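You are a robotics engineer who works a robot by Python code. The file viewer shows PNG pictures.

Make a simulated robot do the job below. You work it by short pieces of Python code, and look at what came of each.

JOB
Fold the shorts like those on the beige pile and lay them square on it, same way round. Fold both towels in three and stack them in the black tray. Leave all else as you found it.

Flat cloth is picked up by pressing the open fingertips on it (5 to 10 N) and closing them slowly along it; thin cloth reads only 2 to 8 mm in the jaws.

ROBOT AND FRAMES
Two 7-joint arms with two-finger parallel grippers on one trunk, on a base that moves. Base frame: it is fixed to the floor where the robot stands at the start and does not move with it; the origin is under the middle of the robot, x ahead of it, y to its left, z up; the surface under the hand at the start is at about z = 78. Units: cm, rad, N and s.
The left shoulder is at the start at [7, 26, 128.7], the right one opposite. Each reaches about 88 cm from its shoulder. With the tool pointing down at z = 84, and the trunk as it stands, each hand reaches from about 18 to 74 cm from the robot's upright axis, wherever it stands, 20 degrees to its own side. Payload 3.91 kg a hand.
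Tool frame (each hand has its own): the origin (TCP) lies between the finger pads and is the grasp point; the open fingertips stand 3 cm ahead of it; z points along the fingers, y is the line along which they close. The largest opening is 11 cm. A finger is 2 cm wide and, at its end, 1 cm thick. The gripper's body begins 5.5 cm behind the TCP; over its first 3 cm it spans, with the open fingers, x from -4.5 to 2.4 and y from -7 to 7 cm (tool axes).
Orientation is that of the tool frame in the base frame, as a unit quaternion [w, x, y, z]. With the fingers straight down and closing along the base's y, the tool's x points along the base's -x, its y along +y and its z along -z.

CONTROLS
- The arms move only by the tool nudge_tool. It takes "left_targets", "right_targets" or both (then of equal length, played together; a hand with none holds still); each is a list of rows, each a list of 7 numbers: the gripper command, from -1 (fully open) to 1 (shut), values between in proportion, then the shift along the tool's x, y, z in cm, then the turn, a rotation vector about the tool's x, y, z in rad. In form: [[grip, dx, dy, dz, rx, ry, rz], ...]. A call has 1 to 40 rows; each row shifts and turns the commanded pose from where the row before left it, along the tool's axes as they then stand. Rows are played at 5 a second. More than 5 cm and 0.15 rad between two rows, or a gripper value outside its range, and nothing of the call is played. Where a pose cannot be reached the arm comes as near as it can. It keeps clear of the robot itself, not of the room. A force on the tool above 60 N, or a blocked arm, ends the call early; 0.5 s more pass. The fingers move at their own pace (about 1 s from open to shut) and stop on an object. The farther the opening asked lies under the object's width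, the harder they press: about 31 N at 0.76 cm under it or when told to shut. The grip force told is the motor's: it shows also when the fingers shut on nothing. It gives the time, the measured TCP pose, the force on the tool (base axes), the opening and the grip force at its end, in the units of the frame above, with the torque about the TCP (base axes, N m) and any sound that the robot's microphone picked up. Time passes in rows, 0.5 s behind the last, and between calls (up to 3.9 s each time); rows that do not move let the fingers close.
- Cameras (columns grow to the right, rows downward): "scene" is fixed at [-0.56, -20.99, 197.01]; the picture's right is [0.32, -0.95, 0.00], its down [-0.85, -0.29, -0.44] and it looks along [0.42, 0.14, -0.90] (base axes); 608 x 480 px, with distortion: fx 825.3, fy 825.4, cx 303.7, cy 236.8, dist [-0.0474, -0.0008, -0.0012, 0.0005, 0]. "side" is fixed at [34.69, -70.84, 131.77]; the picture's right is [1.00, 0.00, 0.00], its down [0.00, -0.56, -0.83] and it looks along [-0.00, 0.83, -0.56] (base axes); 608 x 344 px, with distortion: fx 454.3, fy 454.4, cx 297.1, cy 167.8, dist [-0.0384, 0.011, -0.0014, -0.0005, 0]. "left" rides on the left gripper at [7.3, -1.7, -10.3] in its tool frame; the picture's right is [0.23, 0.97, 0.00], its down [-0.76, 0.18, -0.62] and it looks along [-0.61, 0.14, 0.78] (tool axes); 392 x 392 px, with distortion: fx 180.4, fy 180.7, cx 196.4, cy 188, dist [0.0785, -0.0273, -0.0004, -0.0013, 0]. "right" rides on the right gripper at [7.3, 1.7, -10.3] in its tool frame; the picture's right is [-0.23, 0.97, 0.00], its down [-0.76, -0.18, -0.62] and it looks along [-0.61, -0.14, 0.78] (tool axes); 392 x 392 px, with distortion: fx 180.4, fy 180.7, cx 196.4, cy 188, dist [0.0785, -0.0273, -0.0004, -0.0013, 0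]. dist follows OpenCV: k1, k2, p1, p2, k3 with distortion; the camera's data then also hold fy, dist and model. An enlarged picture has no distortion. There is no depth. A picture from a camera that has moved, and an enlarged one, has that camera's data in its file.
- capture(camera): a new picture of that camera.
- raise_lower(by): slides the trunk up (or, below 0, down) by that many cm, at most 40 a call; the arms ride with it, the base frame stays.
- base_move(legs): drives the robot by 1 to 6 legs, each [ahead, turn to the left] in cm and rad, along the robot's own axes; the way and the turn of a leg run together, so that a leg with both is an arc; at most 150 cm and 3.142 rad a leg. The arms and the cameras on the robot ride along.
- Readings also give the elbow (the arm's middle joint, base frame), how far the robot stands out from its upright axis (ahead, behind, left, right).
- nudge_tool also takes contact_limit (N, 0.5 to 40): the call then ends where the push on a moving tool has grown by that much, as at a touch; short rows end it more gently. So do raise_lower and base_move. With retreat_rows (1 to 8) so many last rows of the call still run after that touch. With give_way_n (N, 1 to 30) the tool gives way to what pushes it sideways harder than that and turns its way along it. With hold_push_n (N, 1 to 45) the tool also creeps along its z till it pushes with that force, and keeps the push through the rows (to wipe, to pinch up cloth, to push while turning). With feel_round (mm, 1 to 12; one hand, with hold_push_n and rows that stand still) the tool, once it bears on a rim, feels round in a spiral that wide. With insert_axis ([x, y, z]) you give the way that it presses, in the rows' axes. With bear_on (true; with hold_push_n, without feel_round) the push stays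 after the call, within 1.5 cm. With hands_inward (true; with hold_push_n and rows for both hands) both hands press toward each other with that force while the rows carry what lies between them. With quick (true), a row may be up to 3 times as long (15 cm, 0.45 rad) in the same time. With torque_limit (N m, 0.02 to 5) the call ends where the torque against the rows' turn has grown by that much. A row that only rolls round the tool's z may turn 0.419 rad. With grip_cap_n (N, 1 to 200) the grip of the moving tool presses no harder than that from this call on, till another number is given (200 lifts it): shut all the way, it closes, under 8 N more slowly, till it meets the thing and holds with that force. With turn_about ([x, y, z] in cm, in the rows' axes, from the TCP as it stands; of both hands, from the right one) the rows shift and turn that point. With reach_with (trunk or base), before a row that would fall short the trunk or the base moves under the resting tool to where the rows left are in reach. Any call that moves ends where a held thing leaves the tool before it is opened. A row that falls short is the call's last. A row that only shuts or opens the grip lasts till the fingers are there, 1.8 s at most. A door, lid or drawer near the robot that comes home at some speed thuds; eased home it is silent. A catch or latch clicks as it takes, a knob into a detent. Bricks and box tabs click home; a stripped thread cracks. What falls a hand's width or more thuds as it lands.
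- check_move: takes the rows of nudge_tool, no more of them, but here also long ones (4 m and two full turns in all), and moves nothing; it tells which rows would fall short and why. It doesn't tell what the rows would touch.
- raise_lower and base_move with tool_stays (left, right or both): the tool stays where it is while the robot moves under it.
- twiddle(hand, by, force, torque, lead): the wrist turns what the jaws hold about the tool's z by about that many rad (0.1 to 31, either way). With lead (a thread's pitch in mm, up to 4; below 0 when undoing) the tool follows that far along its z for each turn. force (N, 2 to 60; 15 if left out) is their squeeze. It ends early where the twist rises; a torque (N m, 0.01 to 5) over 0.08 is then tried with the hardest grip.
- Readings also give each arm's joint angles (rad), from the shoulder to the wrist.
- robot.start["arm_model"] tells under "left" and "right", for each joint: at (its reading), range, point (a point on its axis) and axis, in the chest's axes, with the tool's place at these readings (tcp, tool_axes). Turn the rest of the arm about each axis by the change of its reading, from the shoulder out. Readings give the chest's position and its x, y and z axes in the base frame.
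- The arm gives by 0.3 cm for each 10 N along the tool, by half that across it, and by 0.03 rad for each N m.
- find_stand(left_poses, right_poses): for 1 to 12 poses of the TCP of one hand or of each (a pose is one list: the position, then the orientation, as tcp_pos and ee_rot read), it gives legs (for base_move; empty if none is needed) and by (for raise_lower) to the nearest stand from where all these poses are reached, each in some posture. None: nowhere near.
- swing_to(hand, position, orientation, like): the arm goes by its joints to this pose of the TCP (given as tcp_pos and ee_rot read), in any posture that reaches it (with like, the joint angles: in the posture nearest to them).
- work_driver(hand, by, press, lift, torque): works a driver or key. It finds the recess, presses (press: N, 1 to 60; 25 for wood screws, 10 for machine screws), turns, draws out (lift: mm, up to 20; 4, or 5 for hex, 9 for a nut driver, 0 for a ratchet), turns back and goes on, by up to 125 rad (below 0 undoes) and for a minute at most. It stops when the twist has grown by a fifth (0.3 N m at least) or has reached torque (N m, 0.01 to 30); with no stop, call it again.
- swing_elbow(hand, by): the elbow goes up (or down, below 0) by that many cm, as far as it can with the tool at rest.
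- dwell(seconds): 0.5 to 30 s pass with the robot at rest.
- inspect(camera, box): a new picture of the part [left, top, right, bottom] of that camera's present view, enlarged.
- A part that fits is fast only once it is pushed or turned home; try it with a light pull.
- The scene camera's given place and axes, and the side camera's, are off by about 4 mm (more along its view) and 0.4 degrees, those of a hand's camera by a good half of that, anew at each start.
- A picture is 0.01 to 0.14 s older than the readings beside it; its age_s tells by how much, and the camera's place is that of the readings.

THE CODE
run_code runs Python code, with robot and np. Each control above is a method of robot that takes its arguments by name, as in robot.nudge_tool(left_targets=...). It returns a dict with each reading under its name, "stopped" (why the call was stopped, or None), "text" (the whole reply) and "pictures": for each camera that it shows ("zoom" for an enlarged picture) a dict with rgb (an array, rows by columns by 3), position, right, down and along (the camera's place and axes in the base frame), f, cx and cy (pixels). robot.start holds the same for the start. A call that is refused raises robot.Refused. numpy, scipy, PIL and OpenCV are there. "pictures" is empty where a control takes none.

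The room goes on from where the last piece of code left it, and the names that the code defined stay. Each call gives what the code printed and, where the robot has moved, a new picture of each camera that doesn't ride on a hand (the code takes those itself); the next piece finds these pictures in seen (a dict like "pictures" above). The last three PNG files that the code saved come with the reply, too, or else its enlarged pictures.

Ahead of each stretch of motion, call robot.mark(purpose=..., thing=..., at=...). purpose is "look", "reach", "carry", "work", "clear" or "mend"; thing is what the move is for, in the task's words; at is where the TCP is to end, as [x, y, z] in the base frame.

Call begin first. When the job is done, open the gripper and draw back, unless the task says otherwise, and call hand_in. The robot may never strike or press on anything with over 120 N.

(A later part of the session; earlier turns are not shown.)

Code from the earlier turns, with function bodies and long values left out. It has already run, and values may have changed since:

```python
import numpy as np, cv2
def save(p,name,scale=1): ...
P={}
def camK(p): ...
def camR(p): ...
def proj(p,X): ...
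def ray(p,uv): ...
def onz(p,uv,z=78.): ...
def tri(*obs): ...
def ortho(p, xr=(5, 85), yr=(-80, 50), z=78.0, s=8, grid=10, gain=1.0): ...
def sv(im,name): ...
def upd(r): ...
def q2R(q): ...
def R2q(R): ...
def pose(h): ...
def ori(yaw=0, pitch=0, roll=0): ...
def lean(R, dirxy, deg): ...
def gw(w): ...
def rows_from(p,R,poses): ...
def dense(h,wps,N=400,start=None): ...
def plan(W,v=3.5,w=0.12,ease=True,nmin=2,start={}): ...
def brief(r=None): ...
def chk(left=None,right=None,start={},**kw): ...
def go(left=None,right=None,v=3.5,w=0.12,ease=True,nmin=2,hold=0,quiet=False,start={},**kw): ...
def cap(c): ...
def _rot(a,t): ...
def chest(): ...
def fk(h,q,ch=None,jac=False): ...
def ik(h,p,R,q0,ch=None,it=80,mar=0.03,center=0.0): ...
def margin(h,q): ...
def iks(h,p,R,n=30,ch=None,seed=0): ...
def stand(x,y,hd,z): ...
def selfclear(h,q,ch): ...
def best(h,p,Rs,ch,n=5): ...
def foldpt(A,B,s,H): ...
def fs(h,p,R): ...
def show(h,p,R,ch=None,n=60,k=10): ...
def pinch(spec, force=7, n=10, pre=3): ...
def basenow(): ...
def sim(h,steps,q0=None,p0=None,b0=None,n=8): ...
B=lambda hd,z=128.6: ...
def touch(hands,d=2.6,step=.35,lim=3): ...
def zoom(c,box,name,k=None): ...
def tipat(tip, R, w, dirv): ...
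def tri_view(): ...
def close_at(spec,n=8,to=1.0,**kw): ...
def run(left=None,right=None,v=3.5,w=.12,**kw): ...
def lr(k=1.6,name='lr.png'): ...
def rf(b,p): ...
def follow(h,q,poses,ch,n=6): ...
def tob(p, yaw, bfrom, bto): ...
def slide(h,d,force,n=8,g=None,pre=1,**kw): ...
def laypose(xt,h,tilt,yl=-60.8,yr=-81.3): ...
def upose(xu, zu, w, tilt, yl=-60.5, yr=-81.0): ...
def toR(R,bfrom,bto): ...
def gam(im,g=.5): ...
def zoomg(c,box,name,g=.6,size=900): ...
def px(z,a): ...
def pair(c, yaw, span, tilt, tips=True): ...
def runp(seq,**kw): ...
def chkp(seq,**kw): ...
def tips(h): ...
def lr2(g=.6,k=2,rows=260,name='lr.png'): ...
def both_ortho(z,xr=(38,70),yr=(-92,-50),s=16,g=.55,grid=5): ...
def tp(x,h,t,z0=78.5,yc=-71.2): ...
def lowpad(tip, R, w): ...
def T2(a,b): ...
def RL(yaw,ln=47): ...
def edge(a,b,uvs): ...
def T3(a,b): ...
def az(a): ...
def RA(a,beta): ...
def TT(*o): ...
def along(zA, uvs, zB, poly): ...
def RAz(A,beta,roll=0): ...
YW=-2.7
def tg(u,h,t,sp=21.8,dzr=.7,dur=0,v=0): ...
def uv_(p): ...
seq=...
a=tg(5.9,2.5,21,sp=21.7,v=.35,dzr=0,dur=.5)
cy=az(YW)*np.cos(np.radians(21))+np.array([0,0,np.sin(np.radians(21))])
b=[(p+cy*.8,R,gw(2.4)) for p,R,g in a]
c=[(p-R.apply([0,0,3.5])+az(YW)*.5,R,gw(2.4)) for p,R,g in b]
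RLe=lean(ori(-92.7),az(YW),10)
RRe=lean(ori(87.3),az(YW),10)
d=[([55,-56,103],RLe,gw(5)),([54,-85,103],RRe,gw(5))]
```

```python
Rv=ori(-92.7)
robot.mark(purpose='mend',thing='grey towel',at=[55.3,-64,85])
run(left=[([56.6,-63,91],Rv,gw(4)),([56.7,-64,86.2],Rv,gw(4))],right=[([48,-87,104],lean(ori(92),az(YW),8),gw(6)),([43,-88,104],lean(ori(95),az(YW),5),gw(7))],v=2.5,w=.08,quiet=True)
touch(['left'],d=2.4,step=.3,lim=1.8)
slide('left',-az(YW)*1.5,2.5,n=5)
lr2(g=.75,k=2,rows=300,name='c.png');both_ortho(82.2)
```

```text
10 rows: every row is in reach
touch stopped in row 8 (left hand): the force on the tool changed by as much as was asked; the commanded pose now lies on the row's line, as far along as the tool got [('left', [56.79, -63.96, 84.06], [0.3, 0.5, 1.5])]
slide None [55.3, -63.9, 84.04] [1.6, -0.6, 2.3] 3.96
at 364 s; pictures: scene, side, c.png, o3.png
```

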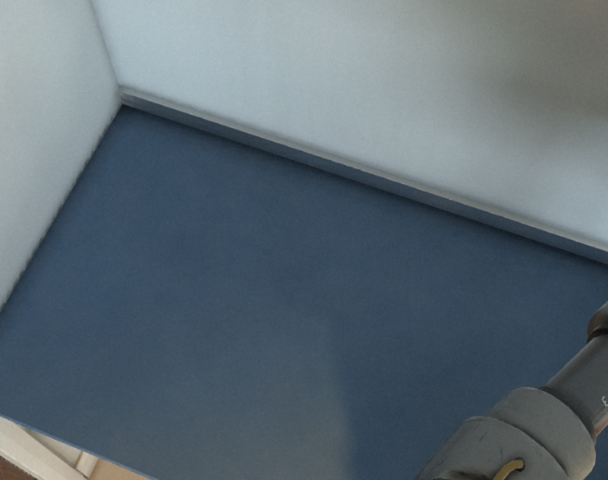

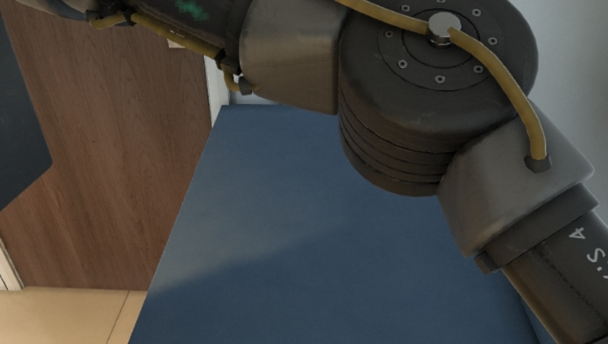

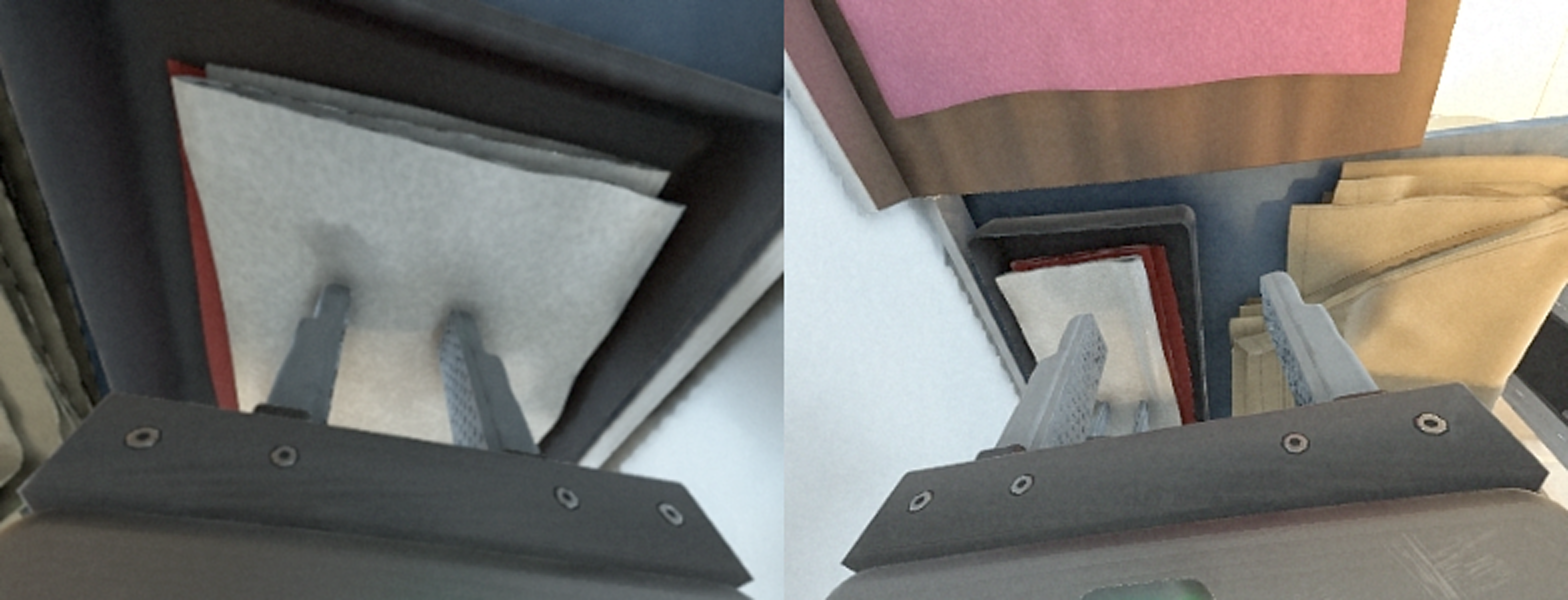

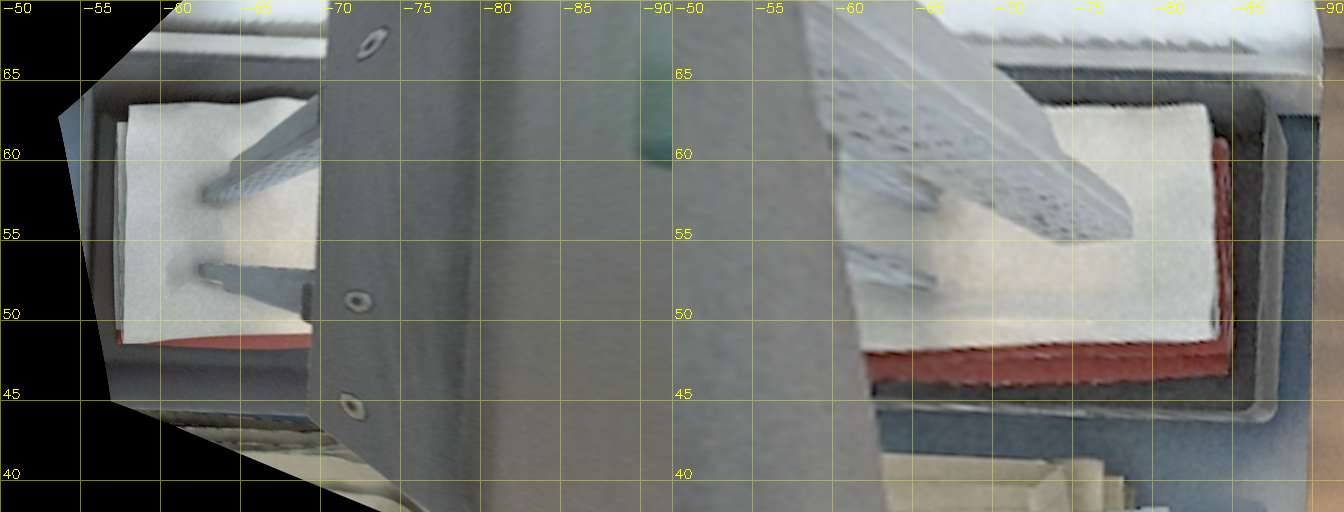

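```python
p,R=pose('left')
robot.mark(purpose='clear',thing='grey towel',at=[40,-54,106])
run(left=[(p+[0,0,5],R,gw(4)),([40,-54,106],lean(ori(-90),az(0),5),gw(8))],v=2.8,w=.08)
cap('left');cap('right')
lr2(g=.75,k=2,rows=300,name='c.png')
sv(np.hstack([gam(ortho(P[c],xr=(10,70),yr=(-92,-50),s=14,z=82,grid=5),.6) for c in('left','right')]),'o3.png')
```

```text
14 rows: every row is in reach
left [39.95, -53.99, 105.88] z [ 0.09 -0.   -1.  ] y [1.   0.01 0.09] F [0.9, 0.1, 0.7] w 7.96 gf 0.1 elb [44.6, -33.4, 141.7] q [1.967, 0.133, -1.913, 2.136, -1.171, 0.11, 2.166]
right [43.01, -87.93, 104.03] z [ 0.08  0.   -1.  ] y [-0.99 -0.09 -0.08] F [0.0, -0.2, 0.0] w 6.85 gf 0.0 elb [26.3, -104.9, 138.3] q [1.936, 0.614, -2.07, 1.95, -1.162, 0.099, 1.021]
t 367.2 chest [-2.29, -52.99, 128.08] base [-2.55, -53.35, -0.195]
  > left joints allow a turn about the tool's z of: [5.236, -0.873]
at 367 s; pictures: scene, side, c.png, o3.png
```

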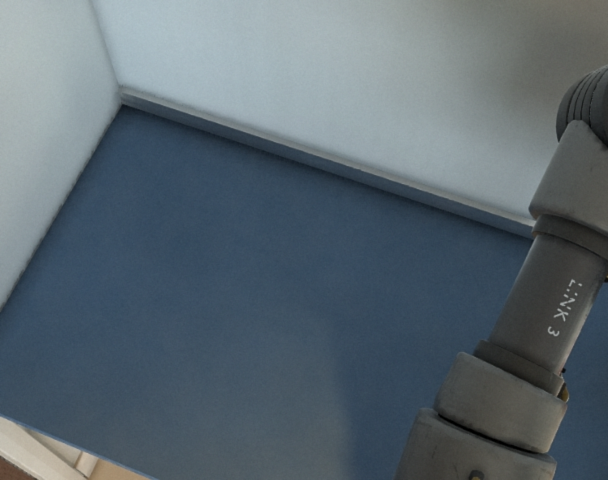

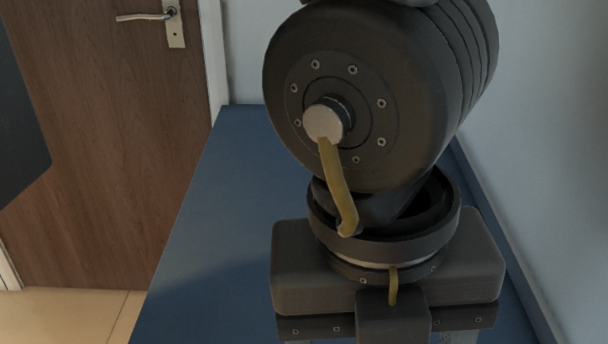

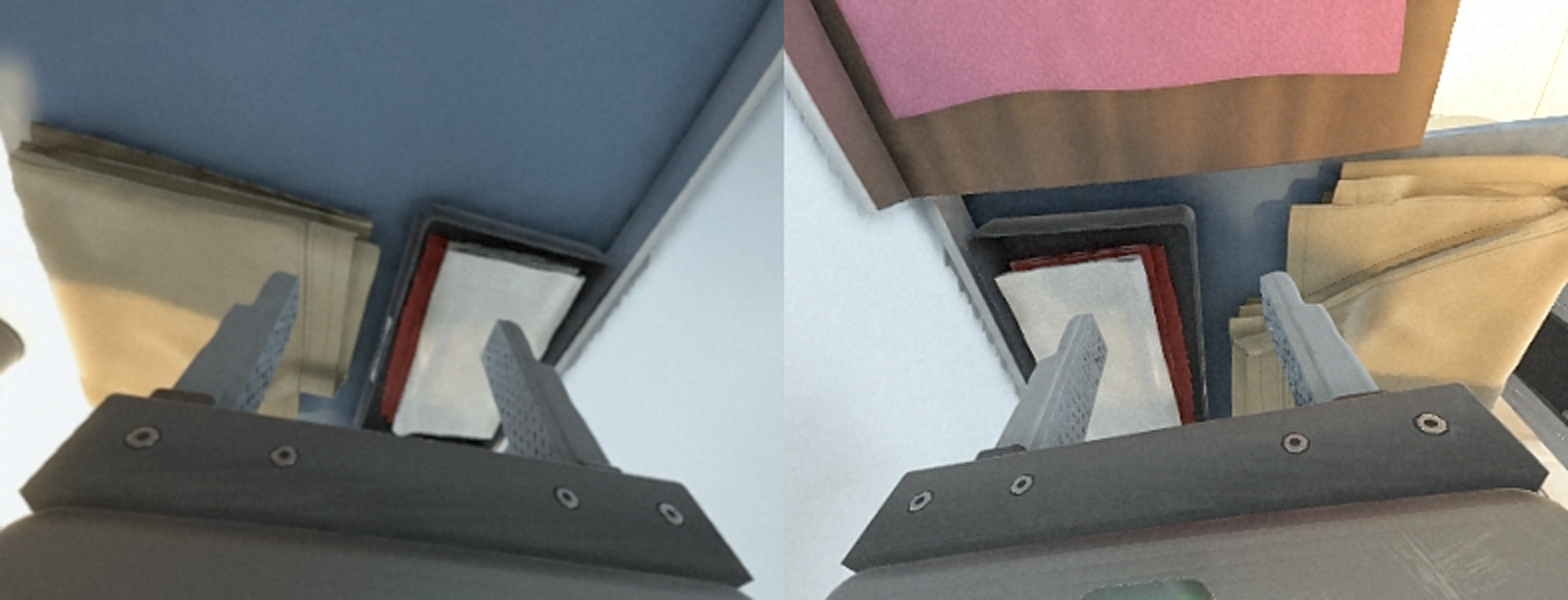

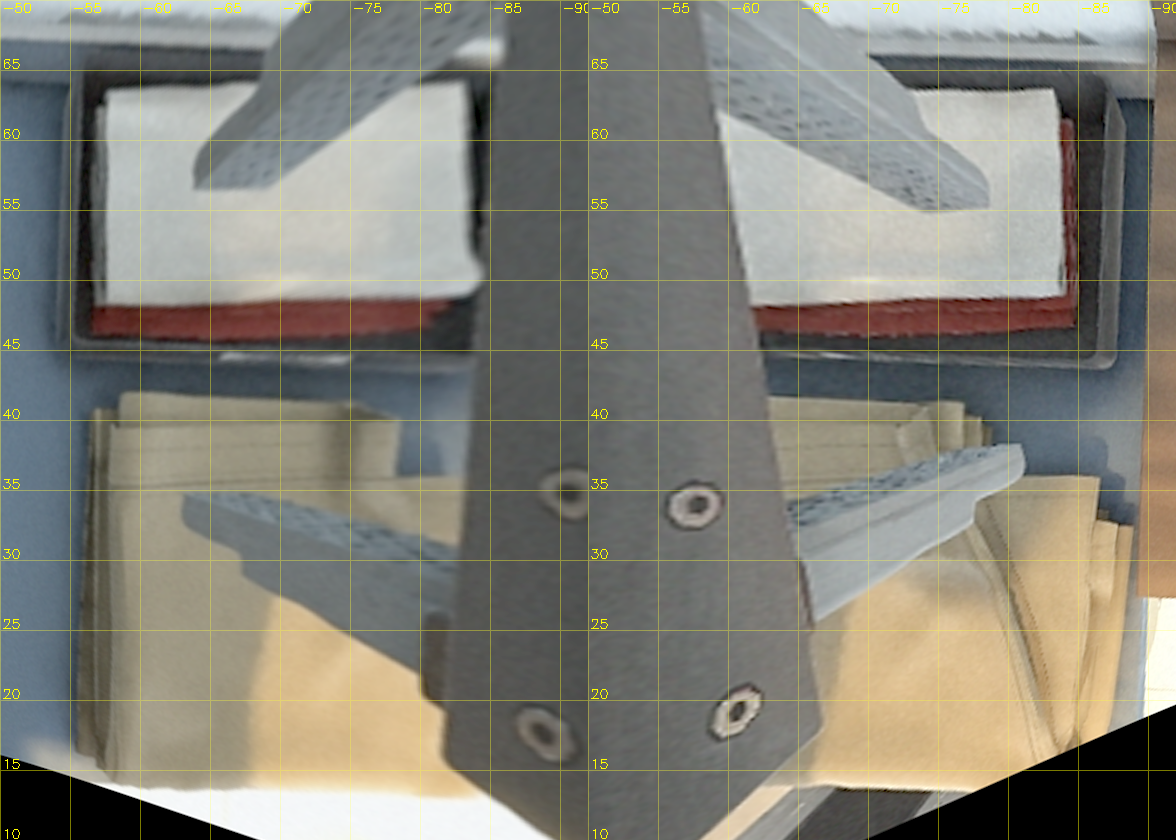

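Request:
hand_in()

```text
Handed in.
```

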